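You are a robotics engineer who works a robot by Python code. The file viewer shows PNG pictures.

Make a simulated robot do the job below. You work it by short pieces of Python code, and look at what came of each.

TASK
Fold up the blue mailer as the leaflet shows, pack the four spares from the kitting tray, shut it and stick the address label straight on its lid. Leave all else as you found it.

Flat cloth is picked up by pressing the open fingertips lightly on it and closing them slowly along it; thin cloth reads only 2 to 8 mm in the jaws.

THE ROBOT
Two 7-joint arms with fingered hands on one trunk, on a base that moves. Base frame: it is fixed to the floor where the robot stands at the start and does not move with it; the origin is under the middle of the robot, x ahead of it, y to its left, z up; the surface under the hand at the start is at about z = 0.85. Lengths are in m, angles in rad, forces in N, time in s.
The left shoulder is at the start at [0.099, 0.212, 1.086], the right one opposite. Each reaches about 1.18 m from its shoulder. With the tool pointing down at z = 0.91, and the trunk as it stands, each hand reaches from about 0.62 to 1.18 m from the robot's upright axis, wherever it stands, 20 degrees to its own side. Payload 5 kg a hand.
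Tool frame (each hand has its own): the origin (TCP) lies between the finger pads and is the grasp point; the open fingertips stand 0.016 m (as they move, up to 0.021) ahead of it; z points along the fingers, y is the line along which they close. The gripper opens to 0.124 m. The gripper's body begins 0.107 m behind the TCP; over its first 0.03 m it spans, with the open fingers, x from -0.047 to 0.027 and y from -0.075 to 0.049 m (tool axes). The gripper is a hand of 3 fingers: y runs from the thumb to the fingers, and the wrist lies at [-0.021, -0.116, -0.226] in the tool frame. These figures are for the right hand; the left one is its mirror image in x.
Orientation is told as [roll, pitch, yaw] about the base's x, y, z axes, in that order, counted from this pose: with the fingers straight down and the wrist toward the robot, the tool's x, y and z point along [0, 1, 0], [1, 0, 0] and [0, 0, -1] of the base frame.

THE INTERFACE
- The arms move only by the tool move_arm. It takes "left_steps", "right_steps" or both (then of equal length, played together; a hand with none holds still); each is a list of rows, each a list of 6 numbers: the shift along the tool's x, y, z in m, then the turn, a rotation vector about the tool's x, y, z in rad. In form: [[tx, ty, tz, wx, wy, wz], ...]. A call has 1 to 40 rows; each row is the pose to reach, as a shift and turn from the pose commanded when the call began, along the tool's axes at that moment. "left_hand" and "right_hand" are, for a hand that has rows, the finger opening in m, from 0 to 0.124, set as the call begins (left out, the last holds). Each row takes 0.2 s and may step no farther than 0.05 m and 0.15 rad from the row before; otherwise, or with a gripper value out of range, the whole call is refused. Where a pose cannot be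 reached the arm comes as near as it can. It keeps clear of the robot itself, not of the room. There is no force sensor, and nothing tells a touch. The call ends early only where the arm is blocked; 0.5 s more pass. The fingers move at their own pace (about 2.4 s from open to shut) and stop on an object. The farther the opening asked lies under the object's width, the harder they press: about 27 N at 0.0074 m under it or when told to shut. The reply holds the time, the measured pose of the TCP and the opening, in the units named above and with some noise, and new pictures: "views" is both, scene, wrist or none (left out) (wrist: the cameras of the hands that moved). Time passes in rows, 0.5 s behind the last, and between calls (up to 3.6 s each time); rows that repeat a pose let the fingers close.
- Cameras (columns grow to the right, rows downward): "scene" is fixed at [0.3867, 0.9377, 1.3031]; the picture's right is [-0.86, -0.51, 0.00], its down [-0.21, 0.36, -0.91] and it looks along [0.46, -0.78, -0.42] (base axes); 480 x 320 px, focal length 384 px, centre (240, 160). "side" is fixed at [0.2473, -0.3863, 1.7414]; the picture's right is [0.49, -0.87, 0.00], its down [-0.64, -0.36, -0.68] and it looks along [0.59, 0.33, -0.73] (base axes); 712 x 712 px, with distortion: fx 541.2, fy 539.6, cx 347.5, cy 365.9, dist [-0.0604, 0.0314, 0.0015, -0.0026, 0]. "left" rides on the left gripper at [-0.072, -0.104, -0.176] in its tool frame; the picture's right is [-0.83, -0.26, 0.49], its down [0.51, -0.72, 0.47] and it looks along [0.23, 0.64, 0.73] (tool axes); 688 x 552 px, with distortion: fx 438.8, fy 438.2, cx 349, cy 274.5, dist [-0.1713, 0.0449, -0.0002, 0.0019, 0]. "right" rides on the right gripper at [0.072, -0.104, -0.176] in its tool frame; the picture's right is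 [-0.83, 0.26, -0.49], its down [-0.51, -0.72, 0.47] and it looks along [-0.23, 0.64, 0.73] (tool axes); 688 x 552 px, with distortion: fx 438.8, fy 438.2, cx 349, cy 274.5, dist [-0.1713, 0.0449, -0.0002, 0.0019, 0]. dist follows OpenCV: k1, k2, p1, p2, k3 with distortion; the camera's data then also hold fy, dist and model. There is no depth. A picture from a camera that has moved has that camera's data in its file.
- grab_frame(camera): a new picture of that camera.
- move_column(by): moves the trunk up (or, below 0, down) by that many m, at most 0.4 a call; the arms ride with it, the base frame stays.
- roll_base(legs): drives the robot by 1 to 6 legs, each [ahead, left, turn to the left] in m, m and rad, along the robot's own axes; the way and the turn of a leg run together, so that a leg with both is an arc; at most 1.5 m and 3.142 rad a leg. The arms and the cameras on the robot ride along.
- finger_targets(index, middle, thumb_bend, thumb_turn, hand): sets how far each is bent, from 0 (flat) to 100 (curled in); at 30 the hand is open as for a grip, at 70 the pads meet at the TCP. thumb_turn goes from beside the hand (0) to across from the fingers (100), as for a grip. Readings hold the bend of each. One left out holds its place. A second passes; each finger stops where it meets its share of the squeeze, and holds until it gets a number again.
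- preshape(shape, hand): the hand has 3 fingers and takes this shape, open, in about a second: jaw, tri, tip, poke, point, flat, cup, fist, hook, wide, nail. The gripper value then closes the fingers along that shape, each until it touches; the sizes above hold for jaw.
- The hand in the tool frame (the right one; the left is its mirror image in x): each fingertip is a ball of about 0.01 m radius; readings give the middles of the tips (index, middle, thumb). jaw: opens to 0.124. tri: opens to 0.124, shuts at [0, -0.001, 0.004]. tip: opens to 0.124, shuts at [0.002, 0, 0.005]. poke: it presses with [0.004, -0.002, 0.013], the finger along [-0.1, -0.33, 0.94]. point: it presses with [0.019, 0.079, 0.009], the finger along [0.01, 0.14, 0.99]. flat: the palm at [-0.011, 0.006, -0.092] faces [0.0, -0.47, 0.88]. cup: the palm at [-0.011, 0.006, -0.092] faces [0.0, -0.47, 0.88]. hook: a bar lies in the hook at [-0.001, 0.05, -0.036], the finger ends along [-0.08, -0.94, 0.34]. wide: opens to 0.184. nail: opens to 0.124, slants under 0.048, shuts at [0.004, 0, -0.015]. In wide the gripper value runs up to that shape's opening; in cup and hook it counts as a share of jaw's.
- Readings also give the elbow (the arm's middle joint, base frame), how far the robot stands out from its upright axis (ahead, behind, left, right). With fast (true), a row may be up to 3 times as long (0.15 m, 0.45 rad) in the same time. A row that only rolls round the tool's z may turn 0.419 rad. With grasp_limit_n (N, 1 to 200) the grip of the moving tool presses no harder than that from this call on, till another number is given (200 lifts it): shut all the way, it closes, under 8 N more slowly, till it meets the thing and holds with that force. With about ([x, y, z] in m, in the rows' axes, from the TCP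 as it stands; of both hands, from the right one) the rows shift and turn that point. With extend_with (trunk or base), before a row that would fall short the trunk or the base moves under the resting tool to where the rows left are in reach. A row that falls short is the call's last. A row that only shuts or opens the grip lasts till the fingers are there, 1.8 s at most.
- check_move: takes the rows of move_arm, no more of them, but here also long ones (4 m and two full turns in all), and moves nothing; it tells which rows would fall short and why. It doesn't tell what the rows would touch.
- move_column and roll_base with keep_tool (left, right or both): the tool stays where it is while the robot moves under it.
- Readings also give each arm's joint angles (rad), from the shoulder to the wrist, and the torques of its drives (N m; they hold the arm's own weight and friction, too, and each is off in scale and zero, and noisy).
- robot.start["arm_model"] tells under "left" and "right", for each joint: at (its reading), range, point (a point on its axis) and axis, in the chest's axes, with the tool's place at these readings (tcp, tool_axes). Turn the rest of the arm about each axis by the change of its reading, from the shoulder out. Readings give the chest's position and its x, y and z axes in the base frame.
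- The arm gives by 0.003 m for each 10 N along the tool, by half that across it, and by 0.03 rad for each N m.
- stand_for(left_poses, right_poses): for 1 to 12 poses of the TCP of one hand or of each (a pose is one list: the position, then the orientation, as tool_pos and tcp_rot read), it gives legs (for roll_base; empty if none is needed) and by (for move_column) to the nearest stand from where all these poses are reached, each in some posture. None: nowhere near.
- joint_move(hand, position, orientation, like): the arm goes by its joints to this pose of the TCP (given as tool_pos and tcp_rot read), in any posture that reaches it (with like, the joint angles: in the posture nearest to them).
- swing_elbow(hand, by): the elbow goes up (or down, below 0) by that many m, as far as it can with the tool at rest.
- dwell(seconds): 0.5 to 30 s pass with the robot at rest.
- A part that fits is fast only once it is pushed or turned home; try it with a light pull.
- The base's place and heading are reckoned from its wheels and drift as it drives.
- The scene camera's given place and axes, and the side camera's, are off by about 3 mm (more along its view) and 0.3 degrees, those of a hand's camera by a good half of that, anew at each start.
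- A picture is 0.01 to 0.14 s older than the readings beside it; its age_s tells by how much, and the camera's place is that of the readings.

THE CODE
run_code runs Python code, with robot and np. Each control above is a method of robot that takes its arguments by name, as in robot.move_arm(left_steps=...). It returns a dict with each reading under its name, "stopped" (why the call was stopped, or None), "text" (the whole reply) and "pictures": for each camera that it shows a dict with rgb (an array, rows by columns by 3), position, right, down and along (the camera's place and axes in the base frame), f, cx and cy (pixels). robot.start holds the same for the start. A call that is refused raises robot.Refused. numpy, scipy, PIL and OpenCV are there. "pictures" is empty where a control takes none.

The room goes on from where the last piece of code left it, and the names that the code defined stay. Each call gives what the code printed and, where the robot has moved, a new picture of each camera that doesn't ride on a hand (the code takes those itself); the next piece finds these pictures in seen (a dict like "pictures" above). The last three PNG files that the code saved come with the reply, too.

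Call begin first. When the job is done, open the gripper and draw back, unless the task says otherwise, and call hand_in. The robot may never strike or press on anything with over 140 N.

Request:
begin()

```text
The code runs in /workdir/runs/start0.
t: 0.0
left_tool_pos: [0.5715, 0.288, 1.0552]
left_tcp_rot: [0.0, -0.001, 0.0]
left_opening: 0.1237
left_shape: jaw
left_bend: [30.0, 30.0, 30.0, 97.0]
left_fingertips: [[-0.0095, 0.0715, 0.0043], [0.0159, 0.0709, 0.0047], [-0.0001, -0.0726, 0.002]]
left_joint angles: [1.648, 1.004, -0.319, 2.36, 1.253, -2.009, 0.915]
left_joint torques: [29.8, 10.62, 12.41, -0.68, -0.51, 0.9, -0.79]
left_elbow: [0.3412, 0.6111, 0.9754]
right_tool_pos: [0.6635, -0.2018, 1.1327]
right_tcp_rot: [-0.001, -0.002, 0.0]
right_opening: 0.1238
right_shape: jaw
right_bend: [30.0, 30.0, 30.0, 97.0]
right_fingertips: [[0.0086, 0.0717, 0.0039], [-0.0163, 0.072, 0.0056], [0.0006, -0.0718, 0.0019]]
right_joint angles: [2.094, 0.827, -0.756, 2.091, -1.915, 1.972, -2.154]
right_joint torques: [33.82, 2.41, 15.06, -0.08, -1.21, -0.06, 0.18]
right_elbow: [0.4421, -0.5466, 1.0758]
trunk travel left (down, up): [-0.275, 0.288]
robot x, y, heading: [-0.0039, -0.0006, 0.0]
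stands out: [0.759, 0.297, 0.705, 0.641]
chest position: [0.0822, -0.0001, 1.0984]
chest axes: [[0.8074, 0.0, -0.59], [0.0, 1.0, 0.0], [0.59, 0.0, 0.8074]]
at 0 s; pictures: scene, side
```

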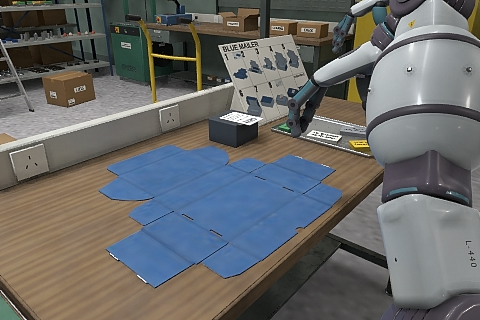

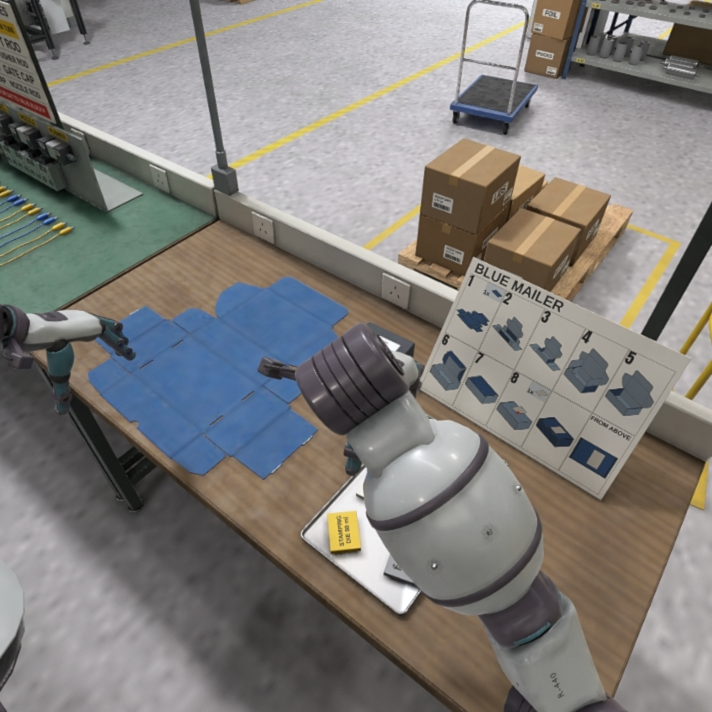

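```python
import os, json
from PIL import Image
print(os.getcwd())
s=robot.start
print(s.keys())
for k,v in s.items():
    if k not in('pictures','text'): print(k, v)
for k,p in s['pictures'].items():
    print(k,{a:(b if a!='rgb' else b.shape) for a,b in p.items()})
r=robot.grab_frame(camera='right'); print(r.keys()); 
Image.fromarray(r['pictures']['right']['rgb']).save('r.png')
print({a:(b if a!='rgb' else b.shape) for a,b in r['pictures']['right'].items()})
r=robot.grab_frame(camera='left')
Image.fromarray(r['pictures']['left']['rgb']).save('l.png')
im=Image.fromarray(s['pictures']['side']['rgb']).crop((410,250,700,510)).resize((1160,1040),Image.LANCZOS); im.save('a.png')
```

```text
/workdir/runs/start0
dict_keys(['stopped', 'text', 't', 'left_tool_pos', 'left_tcp_rot', 'left_opening', 'left_shape', 'left_bend', 'left_fingertips', 'left_joint angles', 'left_joint torques', 'left_elbow', 'right_tool_pos', 'right_tcp_rot', 'right_opening', 'right_shape', 'right_bend', 'right_fingertips', 'right_joint angles', 'right_joint torques', 'right_elbow', 'trunk travel left (down, up)', 'robot x, y, heading', 'stands out', 'chest position', 'chest axes', 'pictures', 'arm_model'])
stopped None
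t 0.0
left_tool_pos [0.5715, 0.288, 1.0552]
left_tcp_rot [0.0, -0.001, 0.0]
left_opening 0.1237
left_shape jaw
left_bend [30.0, 30.0, 30.0, 97.0]
left_fingertips [[-0.0095, 0.0715, 0.0043], [0.0159, 0.0709, 0.0047], [-0.0001, -0.0726, 0.002]]
left_joint angles [1.648, 1.004, -0.319, 2.36, 1.253, -2.009, 0.915]
left_joint torques [29.8, 10.62, 12.41, -0.68, -0.51, 0.9, -0.79]
left_elbow [0.3412, 0.6111, 0.9754]
right_tool_pos [0.6635, -0.2018, 1.1327]
right_tcp_rot [-0.001, -0.002, 0.0]
right_opening 0.1238
right_shape jaw
right_bend [30.0, 30.0, 30.0, 97.0]
right_fingertips [[0.0086, 0.0717, 0.0039], [-0.0163, 0.072, 0.0056], [0.0006, -0.0718, 0.0019]]
right_joint angles [2.094, 0.827, -0.756, 2.091, -1.915, 1.972, -2.154]
right_joint torques [33.82, 2.41, 15.06, -0.08, -1.21, -0.06, 0.18]
right_elbow [0.4421, -0.5466, 1.0758]
trunk travel left (down, up) [-0.275, 0.288]
robot x, y, heading [-0.0039, -0.0006, 0.0]
stands out [0.759, 0.297, 0.705, 0.641]
chest position [0.0822, -0.0001, 1.0984]
chest axes [[0.8074, 0.0, -0.59], [0.0, 1.0, 0.0], [0.59, 0.0, 0.8074]]
arm_model {'left': {'at': [1.64777, 1.00444, -0.31905, 2.36021, 1.25332, -2.00887, 0.91525], 'range': [[-1.15192, 2.96706], [-0.40143, 2.56563], [-2.56563, 2.56563], [0.03491, 2.51327], [-2.86234, 2.86234], [-2.00713, 2.00713], [-3.00197, 3.00197]], 'point': [[0.02, 0.1279, 0.0], [0.02, 0.2117, 0.0], [0.0968, 0.3328, 0.0059], [0.2828, 0.6094, 0.0544], [0.2665, 0.525, 0.1723], [0.1928, 0.3095, 0.368], [0.2455, 0.3096, 0.352]], 'axis': [[0.0, -1.0, 0.0], [-0.0768, 0.0, 0.997], [-0.535, -0.8438, -0.0412], [0.823, -0.5095, -0.2512], [0.2453, 0.7176, -0.6518], [-0.2298, -0.6101, -0.7582], [-0.9569, -0.0003, 0.2903]], 'slides': [False, False, False, False, False, False, False], 'tcp': [0.4193, 0.2882, 0.2541], 'tool_axes':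 [[-0.0005, 1.0, -0.0006], [0.8077, 0.0008, 0.5896], [0.5896, -0.0002, -0.8077]]}, 'right': {'at': [2.09527, 0.82694, -0.75555, 2.09021, -1.91463, 1.97257, -2.15391], 'range': [[-1.15192, 2.96706], [-0.40143, 2.56563], [-2.56563, 2.56563], [0.03491, 2.51327], [-2.86234, 2.86234], [-2.00713, 2.00713], [-3.00197, 3.00197]], 'point': [[0.02, -0.128, 0.0], [0.02, -0.2117, 0.0], [0.1041, -0.3173, 0.0487], [0.303, -0.5471, 0.1939], [0.2903, -0.4532, 0.3047], [0.2218, -0.2225, 0.4843], [0.2745, -0.2225, 0.4684]], 'axis': [[0.0, -1.0, 0.0], [0.5007, 0.0, -0.8656], [0.5861, -0.7359, 0.339], [-0.807, -0.4928, 0.3254], [-0.2281, 0.7684, 0.598], [-0.2408, 0.5506, -0.7993], [0.9575, -0.0001, -0.2885]], 'slides': [False, False, False, False, False, False, False], 'tcp': [0.4485, -0.2011, 0.3708], 'tool_axes': [[0.0001, 1.0, -0.0001], [0.8067, 0.0, 0.591], [0.591, -0.0002, -0.8067]]}}
scene {'position': array([0.3867, 0.9377, 1.3031]), 'right': array([-0.8593, -0.5114,  0.    ]), 'down': array([-0.215 ,  0.3612, -0.9074]), 'along': array([ 0.4641, -0.7797, -0.4203]), 'f': 383.6, 'cx': 240.0, 'cy': 160.0, 'age_s': 0.061, 'rgb': (320, 480, 3)}
right {'position': array([ 0.559 , -0.1288,  1.3089]), 'right': array([ 0.2633, -0.8292,  0.493 ]), 'down': array([-0.721 , -0.5087, -0.4707]), 'along': array([ 0.641 , -0.2314, -0.7318]), 'f': 438.8, 'cx': 349.0, 'cy': 274.5, 'fy': 438.2, 'dist': array([-0.1713,  0.0449, -0.0002,  0.0019,  0.    ]), 'model': 'radial', 'age_s': 0.048, 'rgb': (552, 688, 3)}
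left {'position': array([0.4679, 0.2173, 1.2315]), 'right': array([-0.2604, -0.8308, -0.4917]), 'down': array([-0.7226,  0.5055, -0.4715]), 'along': array([ 0.6404,  0.2325, -0.7321]), 'f': 438.8, 'cx': 349.0, 'cy': 274.5, 'fy': 438.2, 'dist': array([-0.1713,  0.0449, -0.0002,  0.0019,  0.    ]), 'model': 'radial', 'age_s': 0.039, 'rgb': (552, 688, 3)}
side {'position': array([ 0.2473, -0.3863,  1.7414]), 'right': array([ 0.4896, -0.8719,  0.    ]), 'down': array([-0.638 , -0.3583, -0.6816]), 'along': array([ 0.5943,  0.3337, -0.7317]), 'f': 541.2, 'cx': 347.5, 'cy': 365.9, 'fy': 539.6, 'dist': array([-0.0604,  0.0314,  0.0015, -0.0026,  0.    ]), 'model': 'radial', 'age_s': 0.083, 'rgb': (712, 712, 3)}
dict_keys(['stopped', 'text', 'taken', 'pictures'])
{'position': array([ 0.559 , -0.1288,  1.3089]), 'right': array([ 0.2633, -0.8292,  0.493 ]), 'down': array([-0.721 , -0.5087, -0.4707]), 'along': array([ 0.641 , -0.2314, -0.7318]), 'f': 438.8, 'cx': 349.0, 'cy': 274.5, 'fy': 438.2, 'dist': array([-0.1713,  0.0449, -0.0002,  0.0019,  0.    ]), 'model': 'radial', 'age_s': 0.048, 'rgb': (552, 688, 3)}
at 0 s; pictures: r.png, l.png, a.png
```

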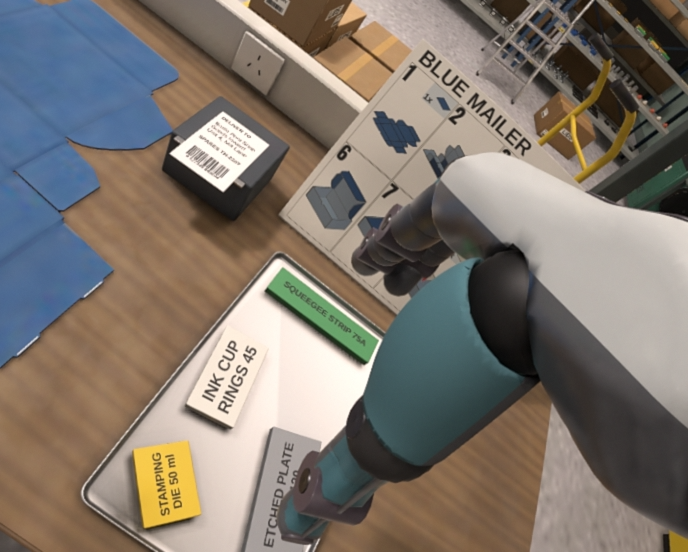

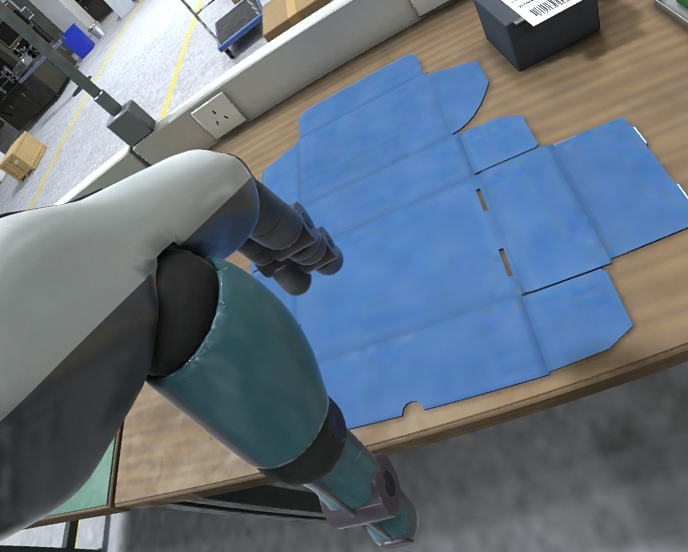

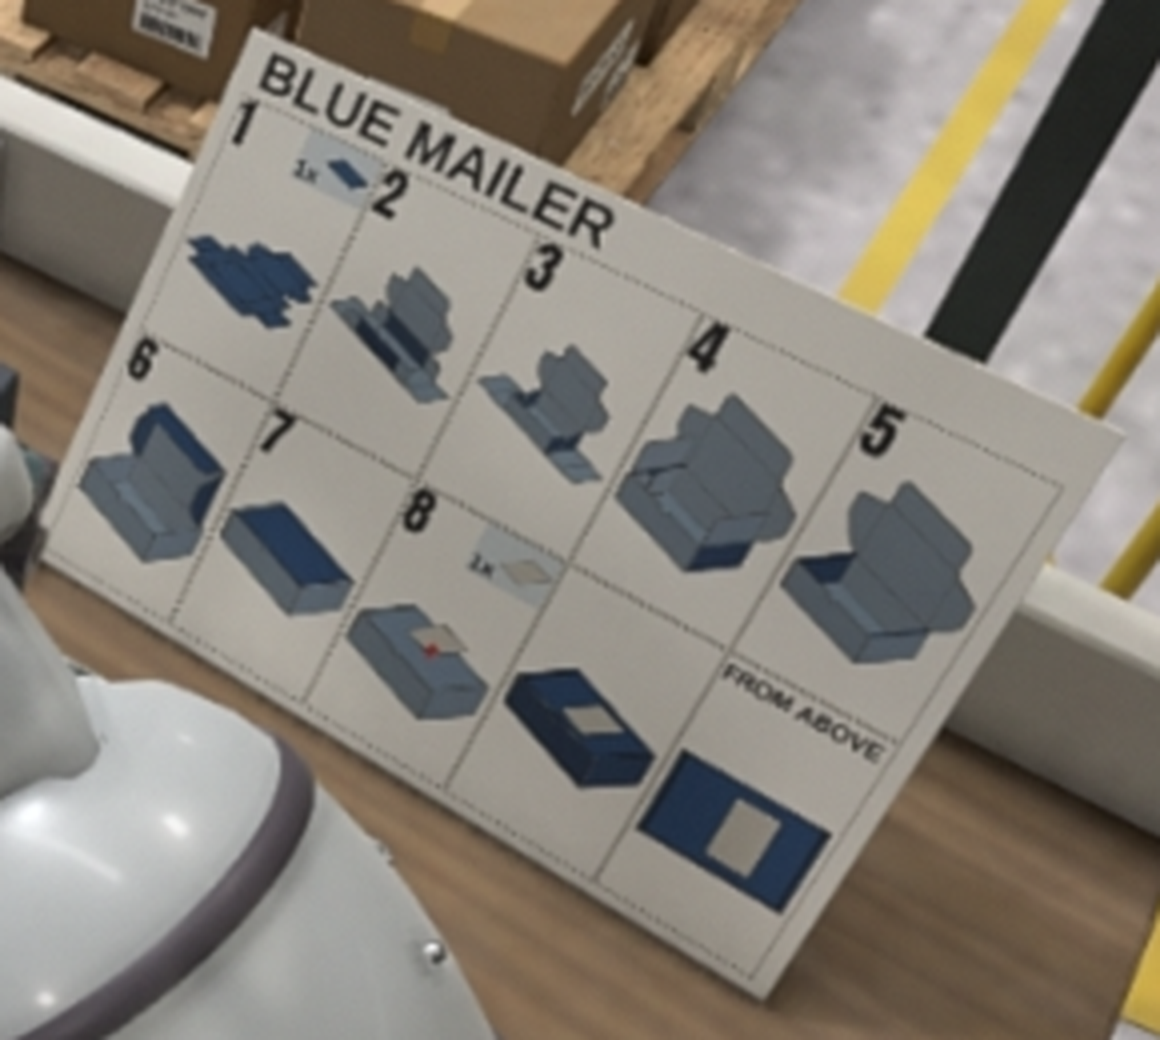

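```python
lib = r'''
import numpy as np, cv2
from PIL import Image, ImageDraw
from scipy.spatial.transform import Rotation as Rot, Slerp
np.set_printoptions(precision=4, suppress=True, linewidth=160)
R0=np.array([[0,1,0],[1,0,0],[0,0,-1.]]).T
def rpy2R(r): return Rot.from_euler('xyz',r).as_matrix()@R0
def R2rpy(R): return Rot.from_matrix(R@R0.T).as_euler('xyz')
def A(*a): return np.array(a,float)
def unit(v): v=np.array(v,float); return v/np.linalg.norm(v)
def Rax(ax,deg): return Rot.from_rotvec(unit(ax)*np.radians(deg)).as_matrix()
def camK(p):
    K=np.array([[p['f'],0,p['cx']],[0,p.get('fy',p['f']),p['cy']],[0,0,1.]])
    d=np.array(p.get('dist',np.zeros(5)),float)
    Rc=np.array([p['right'],p['down'],p['along']],float)
    u,_,vt=np.linalg.svd(Rc); Rc=u@vt
    return K,d,Rc,np.array(p['position'],float)
def proj(p,X):
    K,d,Rc,c=camK(p); X=np.array(X,float); sh=X.shape[:-1]
    Y=(X.reshape(-1,3)-c)@Rc.T
    z=np.maximum(Y[:,2],1e-4)
    x=Y[:,0]/z;y=Y[:,1]/z;r2=x*x+y*y
    f=1+d[0]*r2+d[1]*r2*r2+d[4]*r2**3
    xd=x*f+2*d[2]*x*y+d[3]*(r2+2*x*x); yd=y*f+d[2]*(r2+2*y*y)+2*d[3]*x*y
    uv=np.stack([K[0,0]*xd+K[0,2],K[1,1]*yd+K[1,2]],-1)
    uv[(Y[:,2]<0.01)|(r2>2.5)]=-1e4
    return uv.reshape(sh+(2,))
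def ray(p,uv):
    K,d,Rc,c=camK(p)
    n=cv2.undistortPointsIter(np.array(uv,float).reshape(-1,1,2),K,d,None,None,(cv2.TERM_CRITERIA_COUNT,50,1e-9)).reshape(-1,2)
    v=np.c_[n,np.ones(len(n))]@Rc
    return c,v/np.linalg.norm(v,axis=1,keepdims=True)
def onz(p,uv,z):
    c,v=ray(p,uv); X=c+v*((z-c[2])/v[:,2])[:,None]
    return X[0] if np.ndim(uv)==1 else X
def onplane(p,uv,p0,n):
    c,v=ray(p,uv); n=np.array(n,float); X=c+v*(((np.array(p0)-c)@n)/(v@n))[:,None]
    return X[0] if np.ndim(uv)==1 else X
def tri(*obs):
    M=np.zeros((3,3));b=np.zeros(3);L=[]
    for p,uv in obs:
        c,v=ray(p,uv);v=v[0];P=np.eye(3)-np.outer(v,v);M+=P;b+=P@c;L.append((P,c))
    X=np.linalg.solve(M,b)
    return X,[round(float(np.linalg.norm(P@(X-c))),4) for P,c in L]
def ortho(p,z,x0,x1,y0,y1,res=0.001,grid=0.05,name=None):
    # picture: up = +x, left = +y
    xs=np.arange(x1,x0,-res);ys=np.arange(y1,y0,-res)
    X=np.stack(np.broadcast_arrays(xs[:,None],ys[None,:],z),-1)
    uv=proj(p,X).astype(np.float32)
    im=cv2.remap(p['rgb'],uv[...,0],uv[...,1],cv2.INTER_CUBIC)
    im=Image.fromarray(im);d=ImageDraw.Draw(im,'RGBA')
    if grid:
        for x in np.arange(np.ceil(x0/grid)*grid,x1,grid):
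            r=(x1-x)/res;d.line([(0,r),(im.width,r)],fill=(255,255,0,70));d.text((2,r),'%.2f'%x,fill=(255,0,0,255))
        for y in np.arange(np.ceil(y0/grid)*grid,y1,grid):
            c=(y1-y)/res;d.line([(c,0),(c,im.height)],fill=(255,255,0,70));d.text((c+1,2),'%.2f'%y,fill=(255,0,0,255))
    if name: im.save(name)
    return im
def crop(p,box,k=3,name='c.png',ticks=True):
    rgb=p['rgb'] if isinstance(p,dict) else p
    im=Image.fromarray(rgb).crop(box); im=im.resize((int(im.width*k),int(im.height*k)),Image.BICUBIC)
    if ticks:
        d=ImageDraw.Draw(im,'RGBA'); st=20 if k>=2.5 else 50
        for u in range((box[0]//st+1)*st,box[2],st):
            x=(u-box[0]+.5)*k; d.line([(x,0),(x,8)],fill=(255,0,0,255)); d.text((x+2,6),str(u),fill=(255,0,0,255))
        for v in range((box[1]//st+1)*st,box[3],st):
            y=(v-box[1]+.5)*k; d.line([(0,y),(8,y)],fill=(255,0,0,255)); d.text((10,y-4),str(v),fill=(255,0,0,255))
    if name: im.save(name)
    return im
'''
open('lib.py','w').write(lib); exec(lib)
P0=robot.start['pictures']
ortho(P0['side'],0.85,0.3,1.2,-0.7,0.7,0.0012,name='a.png')
ortho(P0['left'],0.85,0.4,1.1,-0.2,0.6,0.001,name='b.png')
ortho(P0['right'],0.85,0.4,1.1,-0.6,0.3,0.001,name='c.png')
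```

```text
at 0 s; pictures: a.png, b.png, c.png
```

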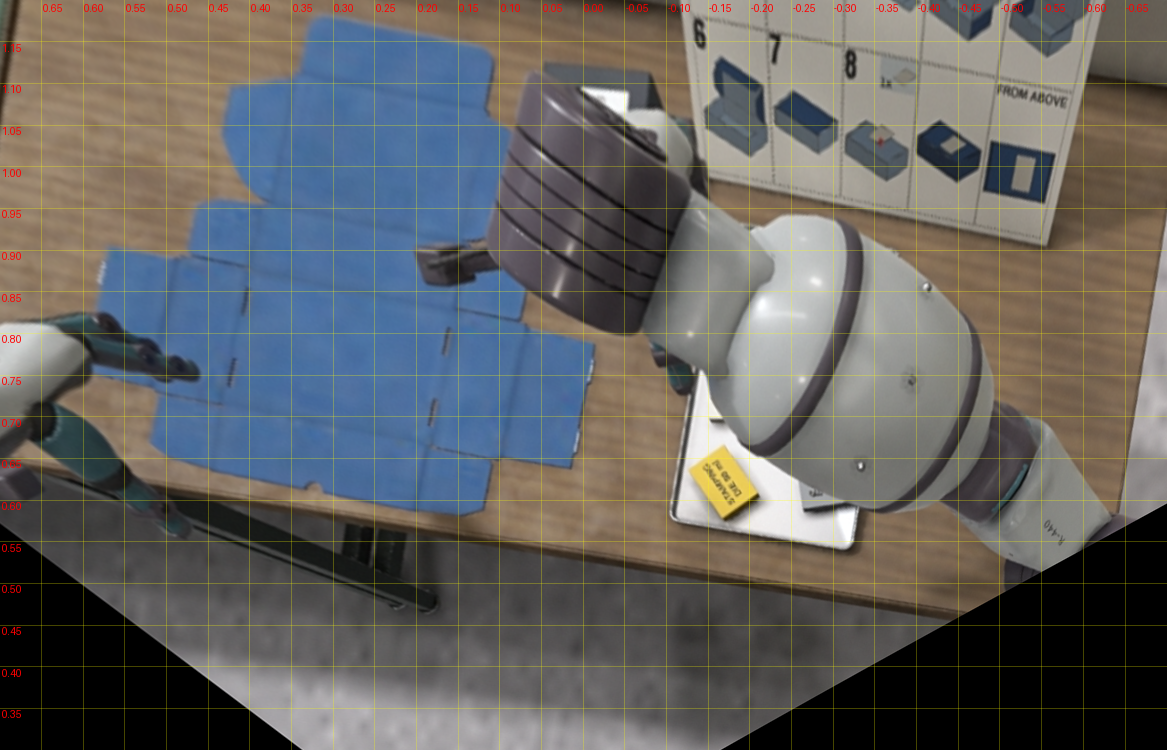

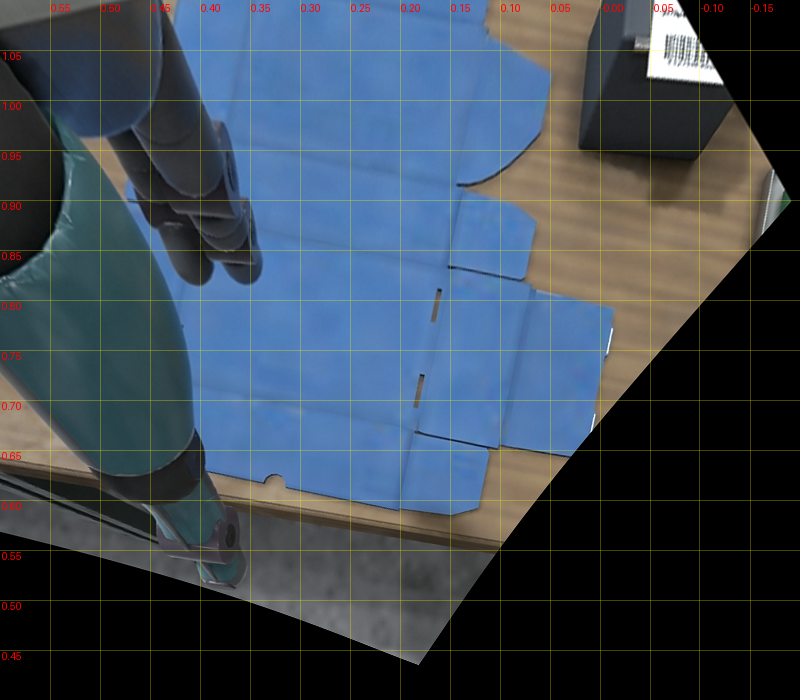

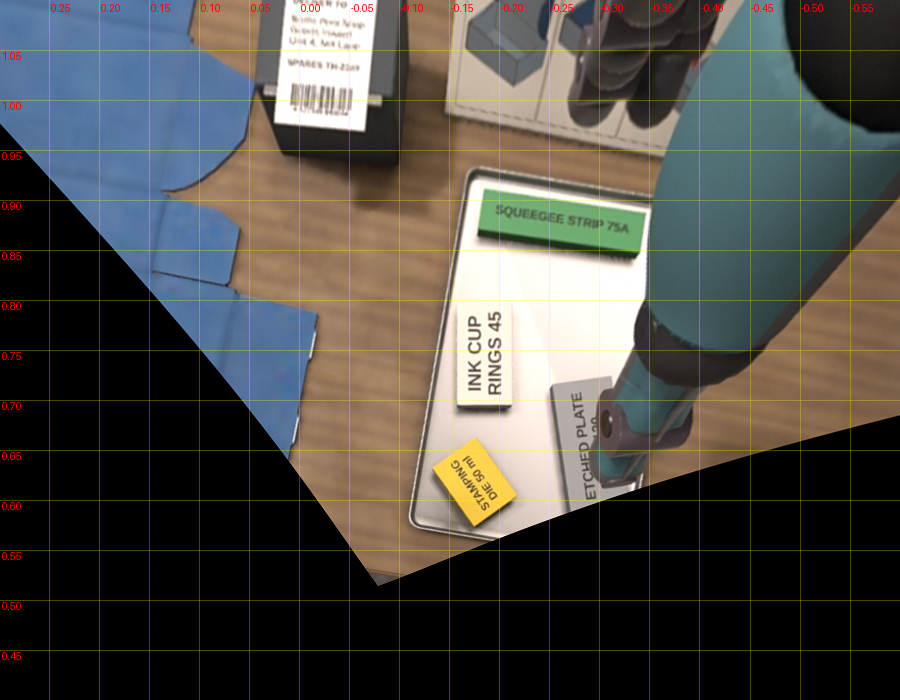

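```python
lib2 = r'''
LAST=dict(robot.start)
CMD={}
def upd(r):
    for k,v in r.items():
        if k not in ('pictures',): LAST[k]=v
    return r
def meas(h): return np.array(LAST[h+'_tool_pos'],float), rpy2R(LAST[h+'_tcp_rot'])
def sync(h=None):
    for k in ([h] if h else ['left','right']): CMD[k]=meas(k)
def status(hs=('left','right')):
    for h in hs:
        p,R=meas(h); pc,Rc=CMD[h]
        print(h,'p',p,'rpy',np.degrees(LAST[h+'_tcp_rot']).round(1),'err mm',((p-pc)*1000).round(1),'deg',np.degrees(Rot.from_matrix(R@Rc.T).as_rotvec()).round(1),'op',LAST[h+'_opening'],'bend',LAST[h+'_bend'],'q',np.round(LAST[h+'_joint angles'],2))
def tips(h):
    p,R=meas(h); return p+np.array(LAST[h+'_fingertips'])@R.T
def interp(a,b,n):
    (p0,Ra),(p1,Rb)=a,b
    w=Rot.from_matrix(Ra.T@Rb).as_rotvec()
    return [(p0+(p1-p0)*t, Ra@Rot.from_rotvec(w*t).as_matrix()) for t in np.linspace(0,1,n+1)[1:]]
def nsteps(a,b,v,w):
    return max(1,int(np.ceil(max(np.linalg.norm(a[0]-b[0])/v, Rot.from_matrix(a[1].T@b[1]).magnitude()/w)-1e-6)))
def rows_of(h,poses,base=None):
    pc,Rc=base or CMD[h]
    return [list(map(float,np.r_[Rc.T@(p-pc),Rot.from_matrix(Rc.T@R).as_rotvec()])) for p,R in poses]
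def play(left=None,right=None,lo=None,ro=None,quiet=False,**kw):
    seq={'left':left,'right':right}; op={'left':lo,'right':ro}
    for h in seq:
        if seq[h] is None and op[h] is not None: seq[h]=[CMD[h]]
    hs=[h for h in seq if seq[h] is not None]
    n=max(len(seq[h]) for h in hs)
    for h in hs: seq[h]=list(seq[h])+[seq[h][-1]]*(n-len(seq[h]))
    i=0
    while i<n:
        m=min(40,n-i)
        for h in hs:
            for j in range(m):
                if Rot.from_matrix(CMD[h][1].T@seq[h][i+j][1]).magnitude()>2.8: m=j;break
        args=dict(kw)
        for h in hs:
            args[h+'_steps']=rows_of(h,seq[h][i:i+m])
            if op[h] is not None and i==0: args[h+'_hand']=float(op[h])
        r=upd(robot.move_arm(**args))
        for h in hs: CMD[h]=seq[h][i+m-1]
        if r['stopped']:
            print('STOPPED:',r['stopped']); print(r['text'][:600])
            for h in hs: sync(h)
            return False
        for h in hs:
            e=np.linalg.norm(meas(h)[0]-CMD[h][0])
            if e>0.012: print('large err',h,e, r['text'][:400])
        i+=m
    if not quiet: status(hs)
    return True
def fill(h,wps):
    out=[];cur=CMD[h]
    for w in wps:
        if isinstance(w,tuple): p,R=w
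        else: p,R=w,None
        cur=(cur[0] if p is None else np.array(p,float), cur[1] if R is None else R); out.append(cur)
    return out
def path(h,wps,v=0.03,w=0.12):
    out=[];cur=CMD[h]
    for b in fill(h,wps):
        out+=interp(cur,b,nsteps(cur,b,v,w));cur=b
    return out
def go(h,*wps,v=0.03,w=0.12,op=None,**kw):
    k={h:path(h,wps,v,w),h[0]+'o':op}
    return play(**k,**kw)
def go2(L,Rr,v=0.03,w=0.12,**kw):
    L=fill('left',L);Rr=fill('right',Rr);assert len(L)==len(Rr)
    a,b=CMD['left'],CMD['right'];ol=[];orr=[]
    for l,r in zip(L,Rr):
        n=max(nsteps(a,l,v,w),nsteps(b,r,v,w));ol+=interp(a,l,n);orr+=interp(b,r,n);a,b=l,r
    return play(left=ol,right=orr,**kw)
def grip(h,op,n=1,**kw): return play(**{h:[CMD[h]]*n,h[0]+'o':op},**kw)
def chk(h,*wps):
    r=robot.check_move(**{h+'_steps':rows_of(h,fill(h,wps))}); return r['text']
def shape(h,s): r=upd(robot.preshape(shape=s,hand=h)); return r
def pic(c,name=None):
    p=robot.grab_frame(camera=c)['pictures'][c]
    if name: Image.fromarray(p['rgb']).save(name)
    return p
CAM={'right':(A(0.072,-0.104,-0.176),np.array([[-0.83,0.26,-0.49],[-0.51,-0.72,0.47],[-0.23,0.64,0.73]])),
     'left':(A(-0.072,-0.104,-0.176),np.array([[-0.83,-0.26,0.49],[0.51,-0.72,0.47],[0.23,0.64,0.73]]))}
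def ypr(yaw=0,pitch=0,roll=0): return rpy2R(np.radians([roll,pitch,yaw]))
sync()
'''
open('lib2.py','w').write(lib2); exec(lib2)
print(tri((P0['side'],(473,258)),(P0['right'],(421,43))))
print(tri((P0['side'],(420,390)),(P0['right'],(280,215))))
print(onz(P0['side'],(601,499),0.85))
print(robot.start['text'])
print(chk('right',(A(0.72,-0.38,1.10),ypr(0,-20))))
```

```text
(array([ 1.1355, -0.1743,  1.1079]), [0.0036, 0.0036])
(array([ 0.9965, -0.1482,  0.8394]), [0.0015, 0.0015])
[ 0.9073 -0.5562  0.85  ]
t: 0.0
left_tool_pos: [0.5715, 0.288, 1.0552]
left_tcp_rot: [0.0, -0.001, 0.0]
left_opening: 0.1237
left_shape: jaw
left_bend: [30.0, 30.0, 30.0, 97.0]
left_fingertips: [[-0.0095, 0.0715, 0.0043], [0.0159, 0.0709, 0.0047], [-0.0001, -0.0726, 0.002]]
left_joint angles: [1.648, 1.004, -0.319, 2.36, 1.253, -2.009, 0.915]
left_joint torques: [29.8, 10.62, 12.41, -0.68, -0.51, 0.9, -0.79]
left_elbow: [0.3412, 0.6111, 0.9754]
right_tool_pos: [0.6635, -0.2018, 1.1327]
right_tcp_rot: [-0.001, -0.002, 0.0]
right_opening: 0.1238
right_shape: jaw
right_bend: [30.0, 30.0, 30.0, 97.0]
right_fingertips: [[0.0086, 0.0717, 0.0039], [-0.0163, 0.072, 0.0056], [0.0006, -0.0718, 0.0019]]
right_joint angles: [2.094, 0.827, -0.756, 2.091, -1.915, 1.972, -2.154]
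right_joint torques: [33.82, 2.41, 15.06, -0.08, -1.21, -0.06, 0.18]
right_elbow: [0.4421, -0.5466, 1.0758]
trunk travel left (down, up): [-0.275, 0.288]
robot x, y, heading: [-0.0039, -0.0006, 0.0]
stands out: [0.759, 0.297, 0.705, 0.641]
chest position: [0.0822, -0.0001, 1.0984]
chest axes: [[0.8074, 0.0, -0.59], [0.0, 1.0, 0.0], [0.59, 0.0, 0.8074]]
every row is in reach
right fingertips at the last pose, as now bent (base frame): [[0.788, -0.37, 1.12], [0.79, -0.395, 1.12], [0.653, -0.379, 1.073]]
at 0 s; pictures: scene, side
```

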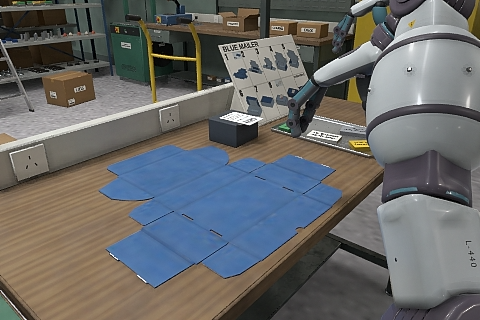

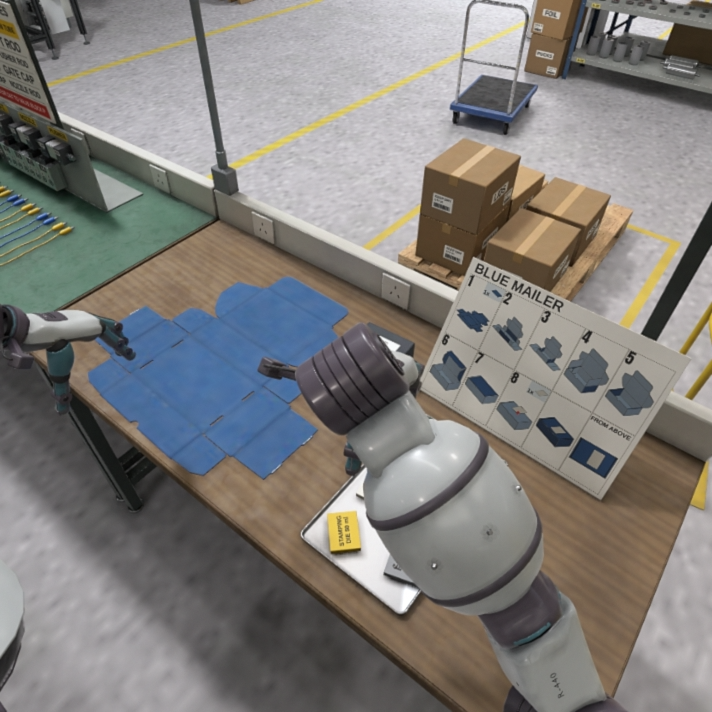

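```python
shape('right','fist')
go('right',(A(0.80,-0.44,1.09),ypr(0,-20)))
p1=pic('right','a.png')
go('right',(A(0.79,-0.56,1.09),ypr(0,-20)))
p2=pic('right','b.png')
```

```text
right p [ 0.8002 -0.4386  1.0906] rpy [  0.3 -19.8   0.1] err mm [0.2 1.4 0.6] deg [0.3 0.2 0.2] op 0.0002 bend [99.0, 100.0, 84.0, 83.0] q [ 1.9   1.24 -0.8   1.88 -2.05  1.21 -2.57]
right p [ 0.7899 -0.5589  1.0909] rpy [  0.3 -19.9   0.1] err mm [-0.1  1.1  0.9] deg [0.3 0.1 0.2] op 0.0002 bend [99.0, 100.0, 84.0, 83.0] q [ 1.87  1.38 -0.8   1.73 -1.87  1.07 -2.8 ]
at 6 s; pictures: scene, side, a.png, b.png
```

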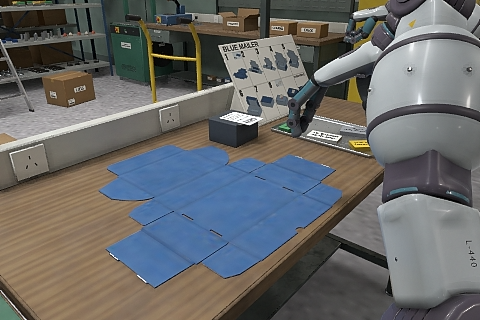

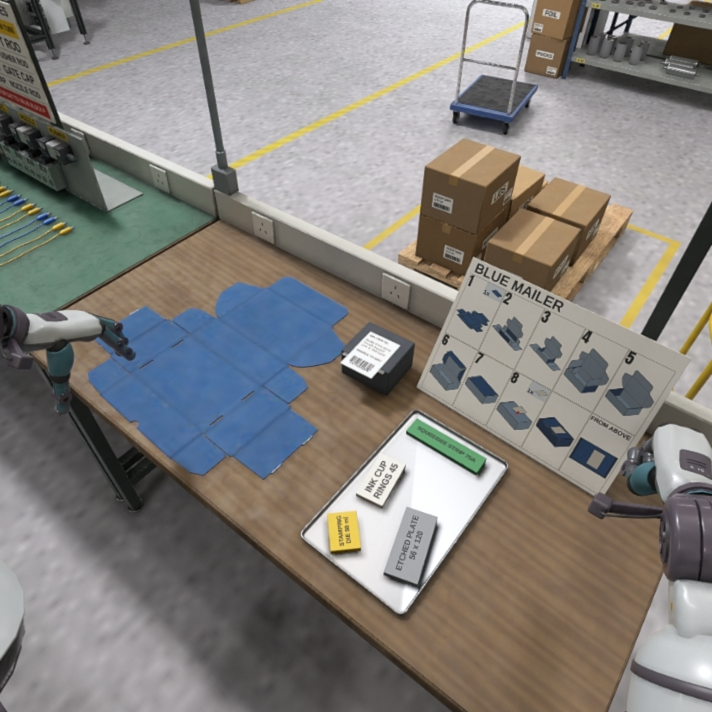

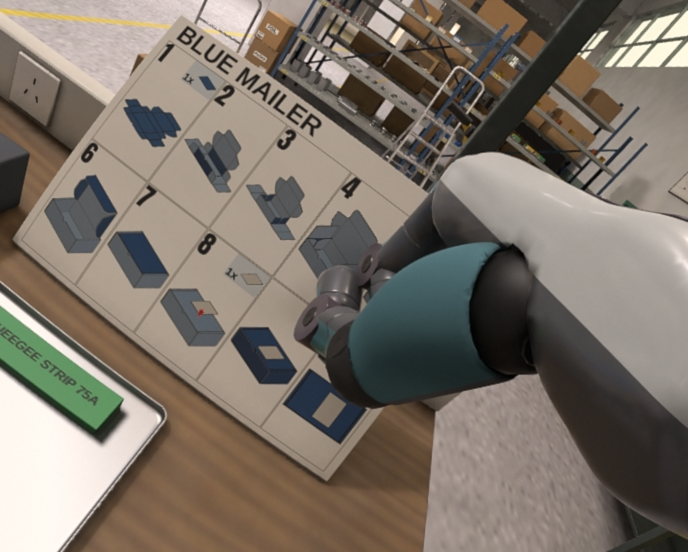

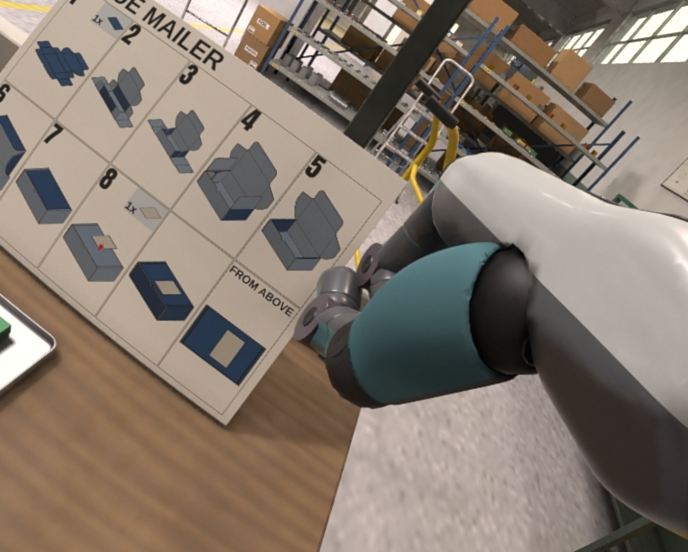

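```python
def rect(p,o,ex,ey,W,H,res):
    us=np.arange(0,W,res);vs=np.arange(0,H,res)
    X=o+us[None,:,None]*ex+vs[:,None,None]*ey
    uv=proj(p,X).astype(np.float32)
    return Image.fromarray(cv2.remap(p['rgb'],uv[...,0],uv[...,1],cv2.INTER_CUBIC))
S0=pic('side')
TL,_=tri((S0,(473,258)),(P0['right'],(421,43)),(p1,(182,15)));print(TL,_)
BL,_=tri((S0,(418,389)),(P0['right'],(280,215)),(p1,(13,240)));print(BL,_)
BR,_=tri((S0,(601,499)),(p2,(226,425)),(p1,(328,479)));print(BR,_)
ex=unit(BR-BL);ey=unit(BL-TL)
rect(p1,TL,ex,ey,0.27,0.31,0.00025).save('a.png')
rect(p2,TL+ex*0.15,ex,ey,0.28,0.31,0.00025).save('b.png')
```

```text
[ 1.1327 -0.1752  1.1109] [0.0032, 0.0047, 0.003]
[ 0.9841 -0.1475  0.8547] [0.0012, 0.0003, 0.0011]
[ 0.9    -0.5557  0.859 ] [0.0014, 0.0017, 0.0006]
at 6 s; pictures: a.png, b.png
```

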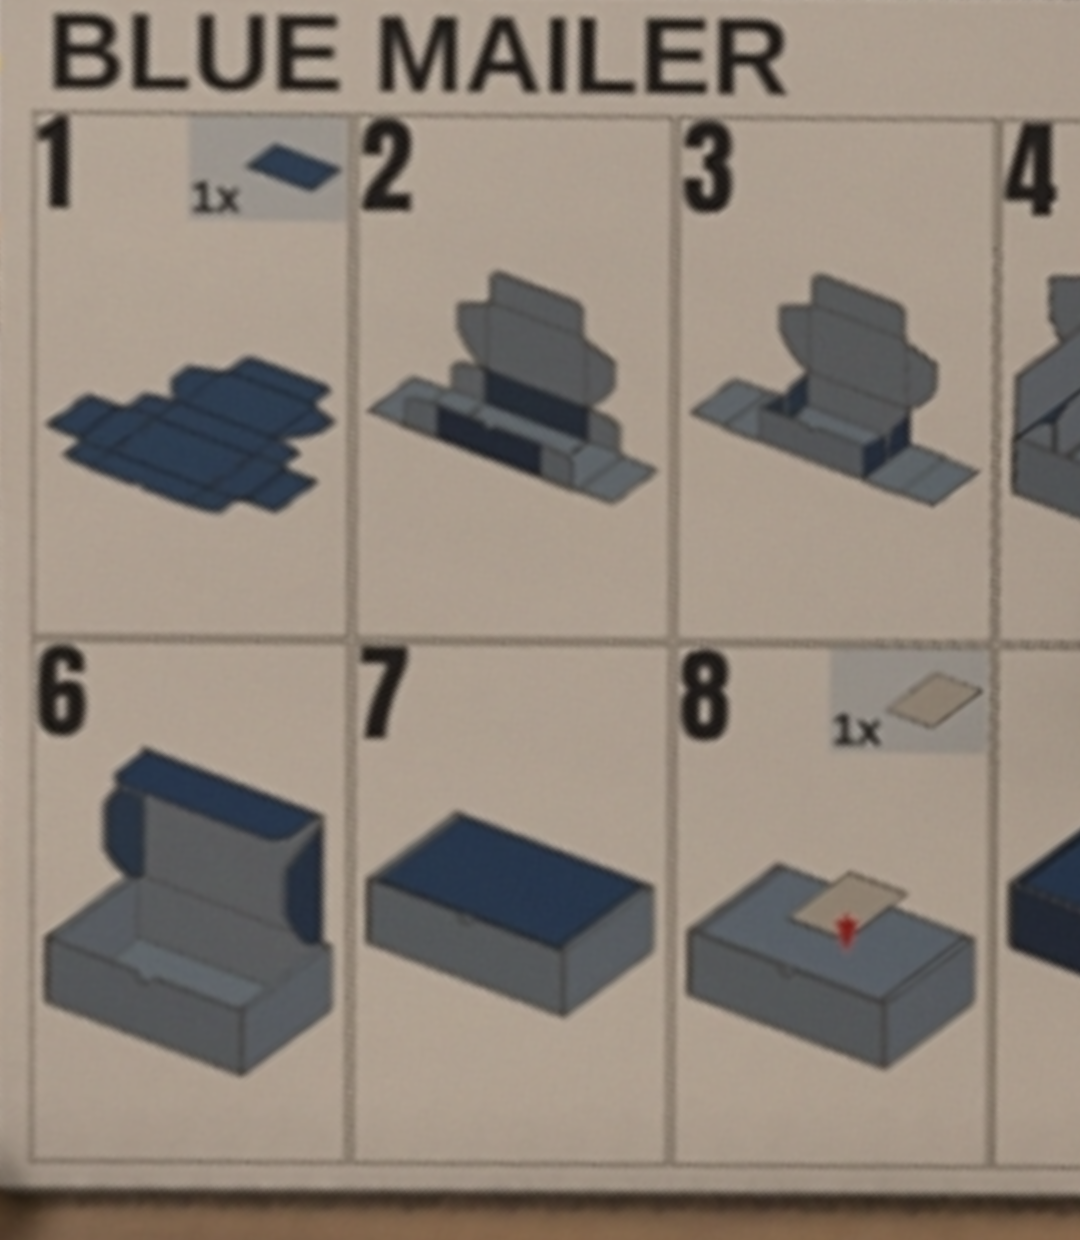

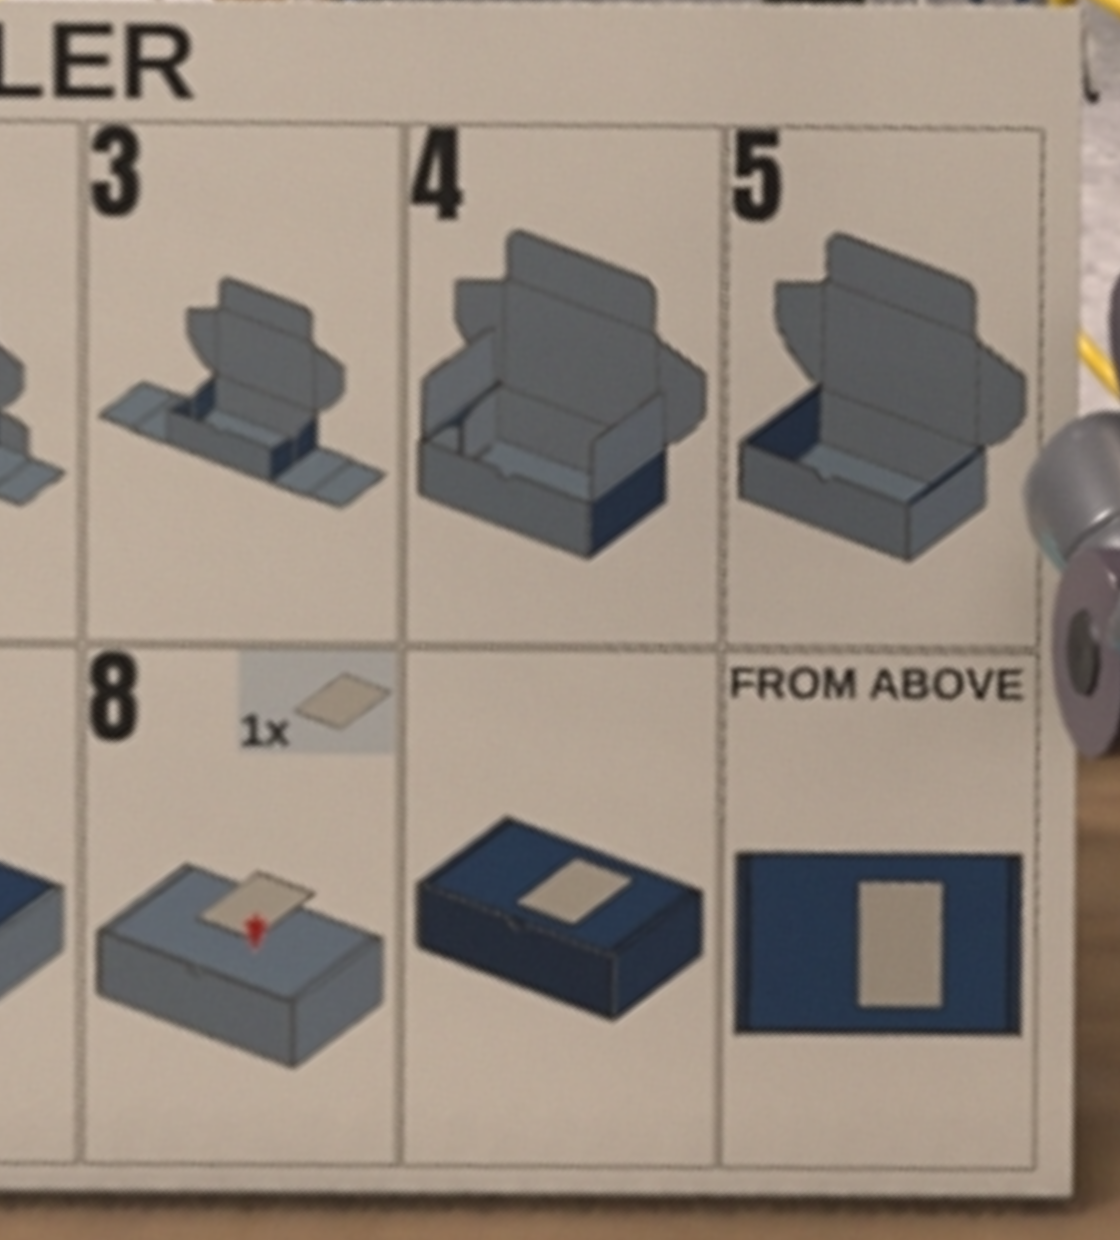

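```python
shape('left','fist')
go('left',(A(0.66,0.46,1.10),ypr(0,0)))
L1=pic('left','a.png')
go('left',(A(0.66,0.66,1.10),ypr(0,0)))
L2=pic('left','b.png')
S1=pic('side'); C1=pic('scene')
ortho(S1,0.853,0.55,1.22,-0.1,0.65,0.0007,name='c.png')
```

```text
left p [0.6613 0.4578 1.0976] rpy [-0.1  0.1  0. ] err mm [ 1.3 -2.2 -2.4] deg [-0.1  0.1  0. ] op 0.0001 bend [99.0, 100.0, 85.0, 83.0] q [ 1.72  1.25 -0.42  1.96  1.32 -1.72  0.5 ]
left p [0.6593 0.6611 1.101 ] rpy [-0.2  0.   0. ] err mm [-0.7  1.1  1. ] deg [-0.2  0.   0. ] op 0.0001 bend [99.0, 100.0, 85.0, 83.0] q [ 1.57  1.43 -0.32  1.61  1.44 -1.55  0.09]
at 11 s; pictures: scene, side, a.png, b.png, c.png
```

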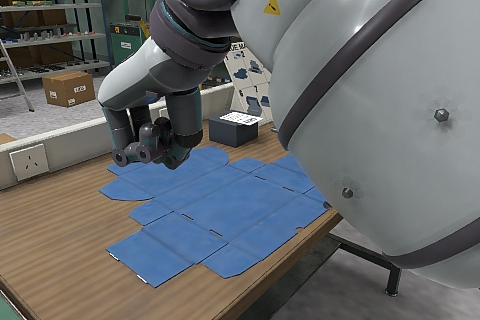

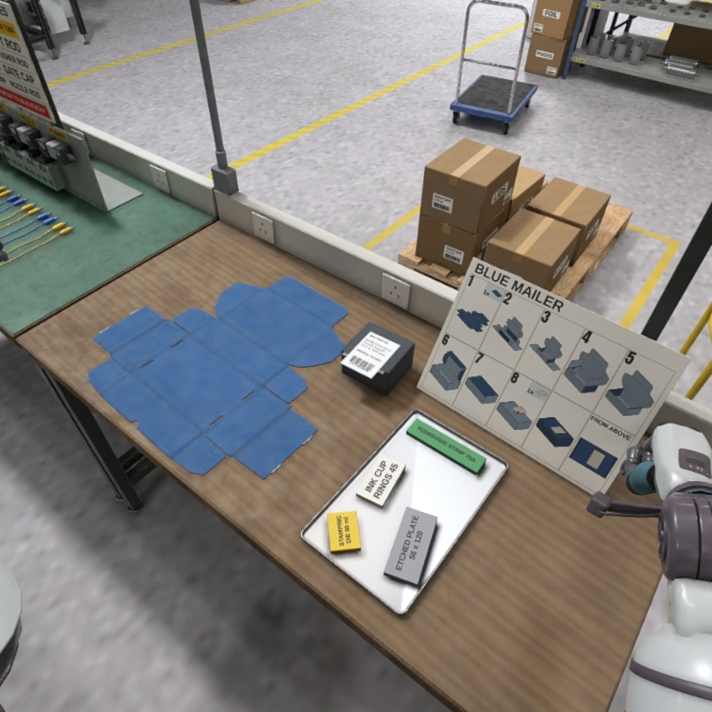

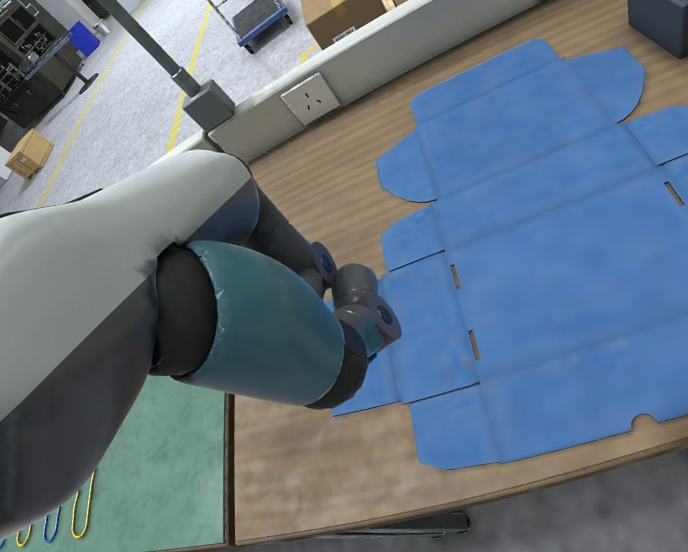

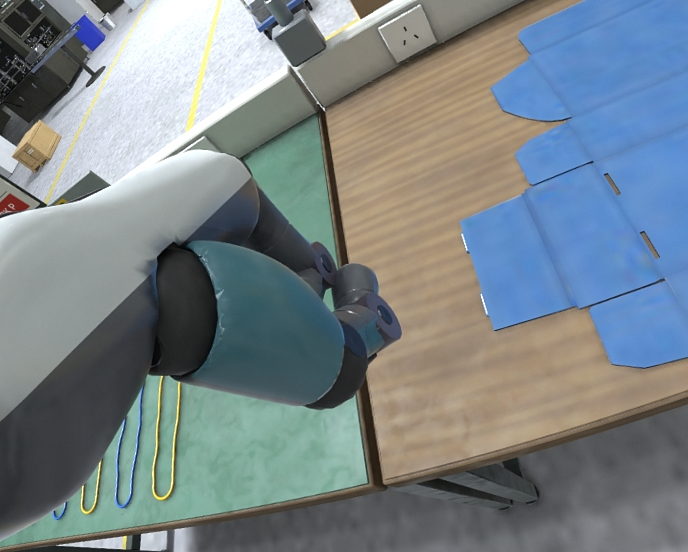

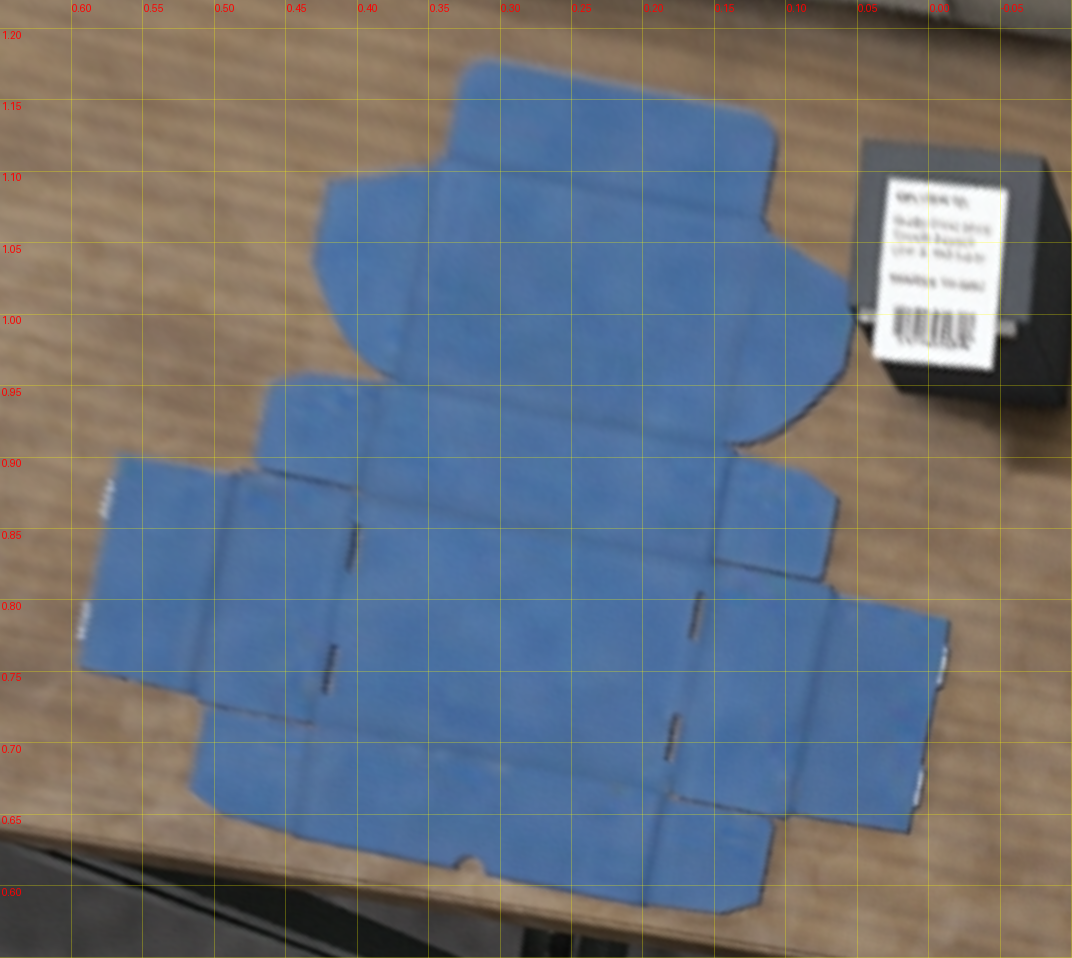

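```python
lib3=r'''
class Fr:
    def __init__(s,x,y,z,yaw): s.o=A(x,y,z); s.yaw=yaw; s.R=Rax([0,0,1],yaw)
    def w(s,*p): 
        p=np.array(p[0] if len(p)==1 else p,float); return s.o+p@s.R.T
    def l(s,P): return (np.array(P,float)-s.o)@s.R
    def __repr__(s): return 'Fr(%.4f,%.4f,%.4f,%.2f)'%(*s.o,s.yaw)
def orthoF(p,F,z,x0,x1,y0,y1,res=0.001,grid=0.05,name=None,ga=60):
    xs=np.arange(x1,x0,-res);ys=np.arange(y1,y0,-res)
    X=F.w(np.stack(np.broadcast_arrays(xs[:,None],ys[None,:],z),-1))
    uv=proj(p,X).astype(np.float32)
    im=cv2.remap(p['rgb'],uv[...,0],uv[...,1],cv2.INTER_CUBIC)
    im=Image.fromarray(im);d=ImageDraw.Draw(im,'RGBA')
    if grid:
        for x in np.arange(np.ceil(x0/grid)*grid,x1,grid):
            r=(x1-x)/res;d.line([(0,r),(im.width,r)],fill=(255,255,0,ga));d.text((2,r),'%.2f'%x,fill=(255,0,0,255))
        for y in np.arange(np.ceil(y0/grid)*grid,y1,grid):
            c=(y1-y)/res;d.line([(c,0),(c,im.height)],fill=(255,255,0,ga));d.text((c+1,2),'%.2f'%y,fill=(255,0,0,255))
    if name: im.save(name)
    return im
'''
open('lib3.py','w').write(lib3); exec(lib3)
B=Fr(0.771,0.293,0.85,-10.9)
orthoF(L1,B,0.003,-0.2,0.42,-0.2,0.33,0.0006,name='a.png')
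orthoF(P0['left'],B,0.003,-0.2,0.42,-0.33,0.2,0.0006,name='b.png')
orthoF(L2,B,0.003,-0.2,0.42,-0.1,0.43,0.0006,name='c.png')
```

```text
at 11 s; pictures: a.png, b.png, c.png
```

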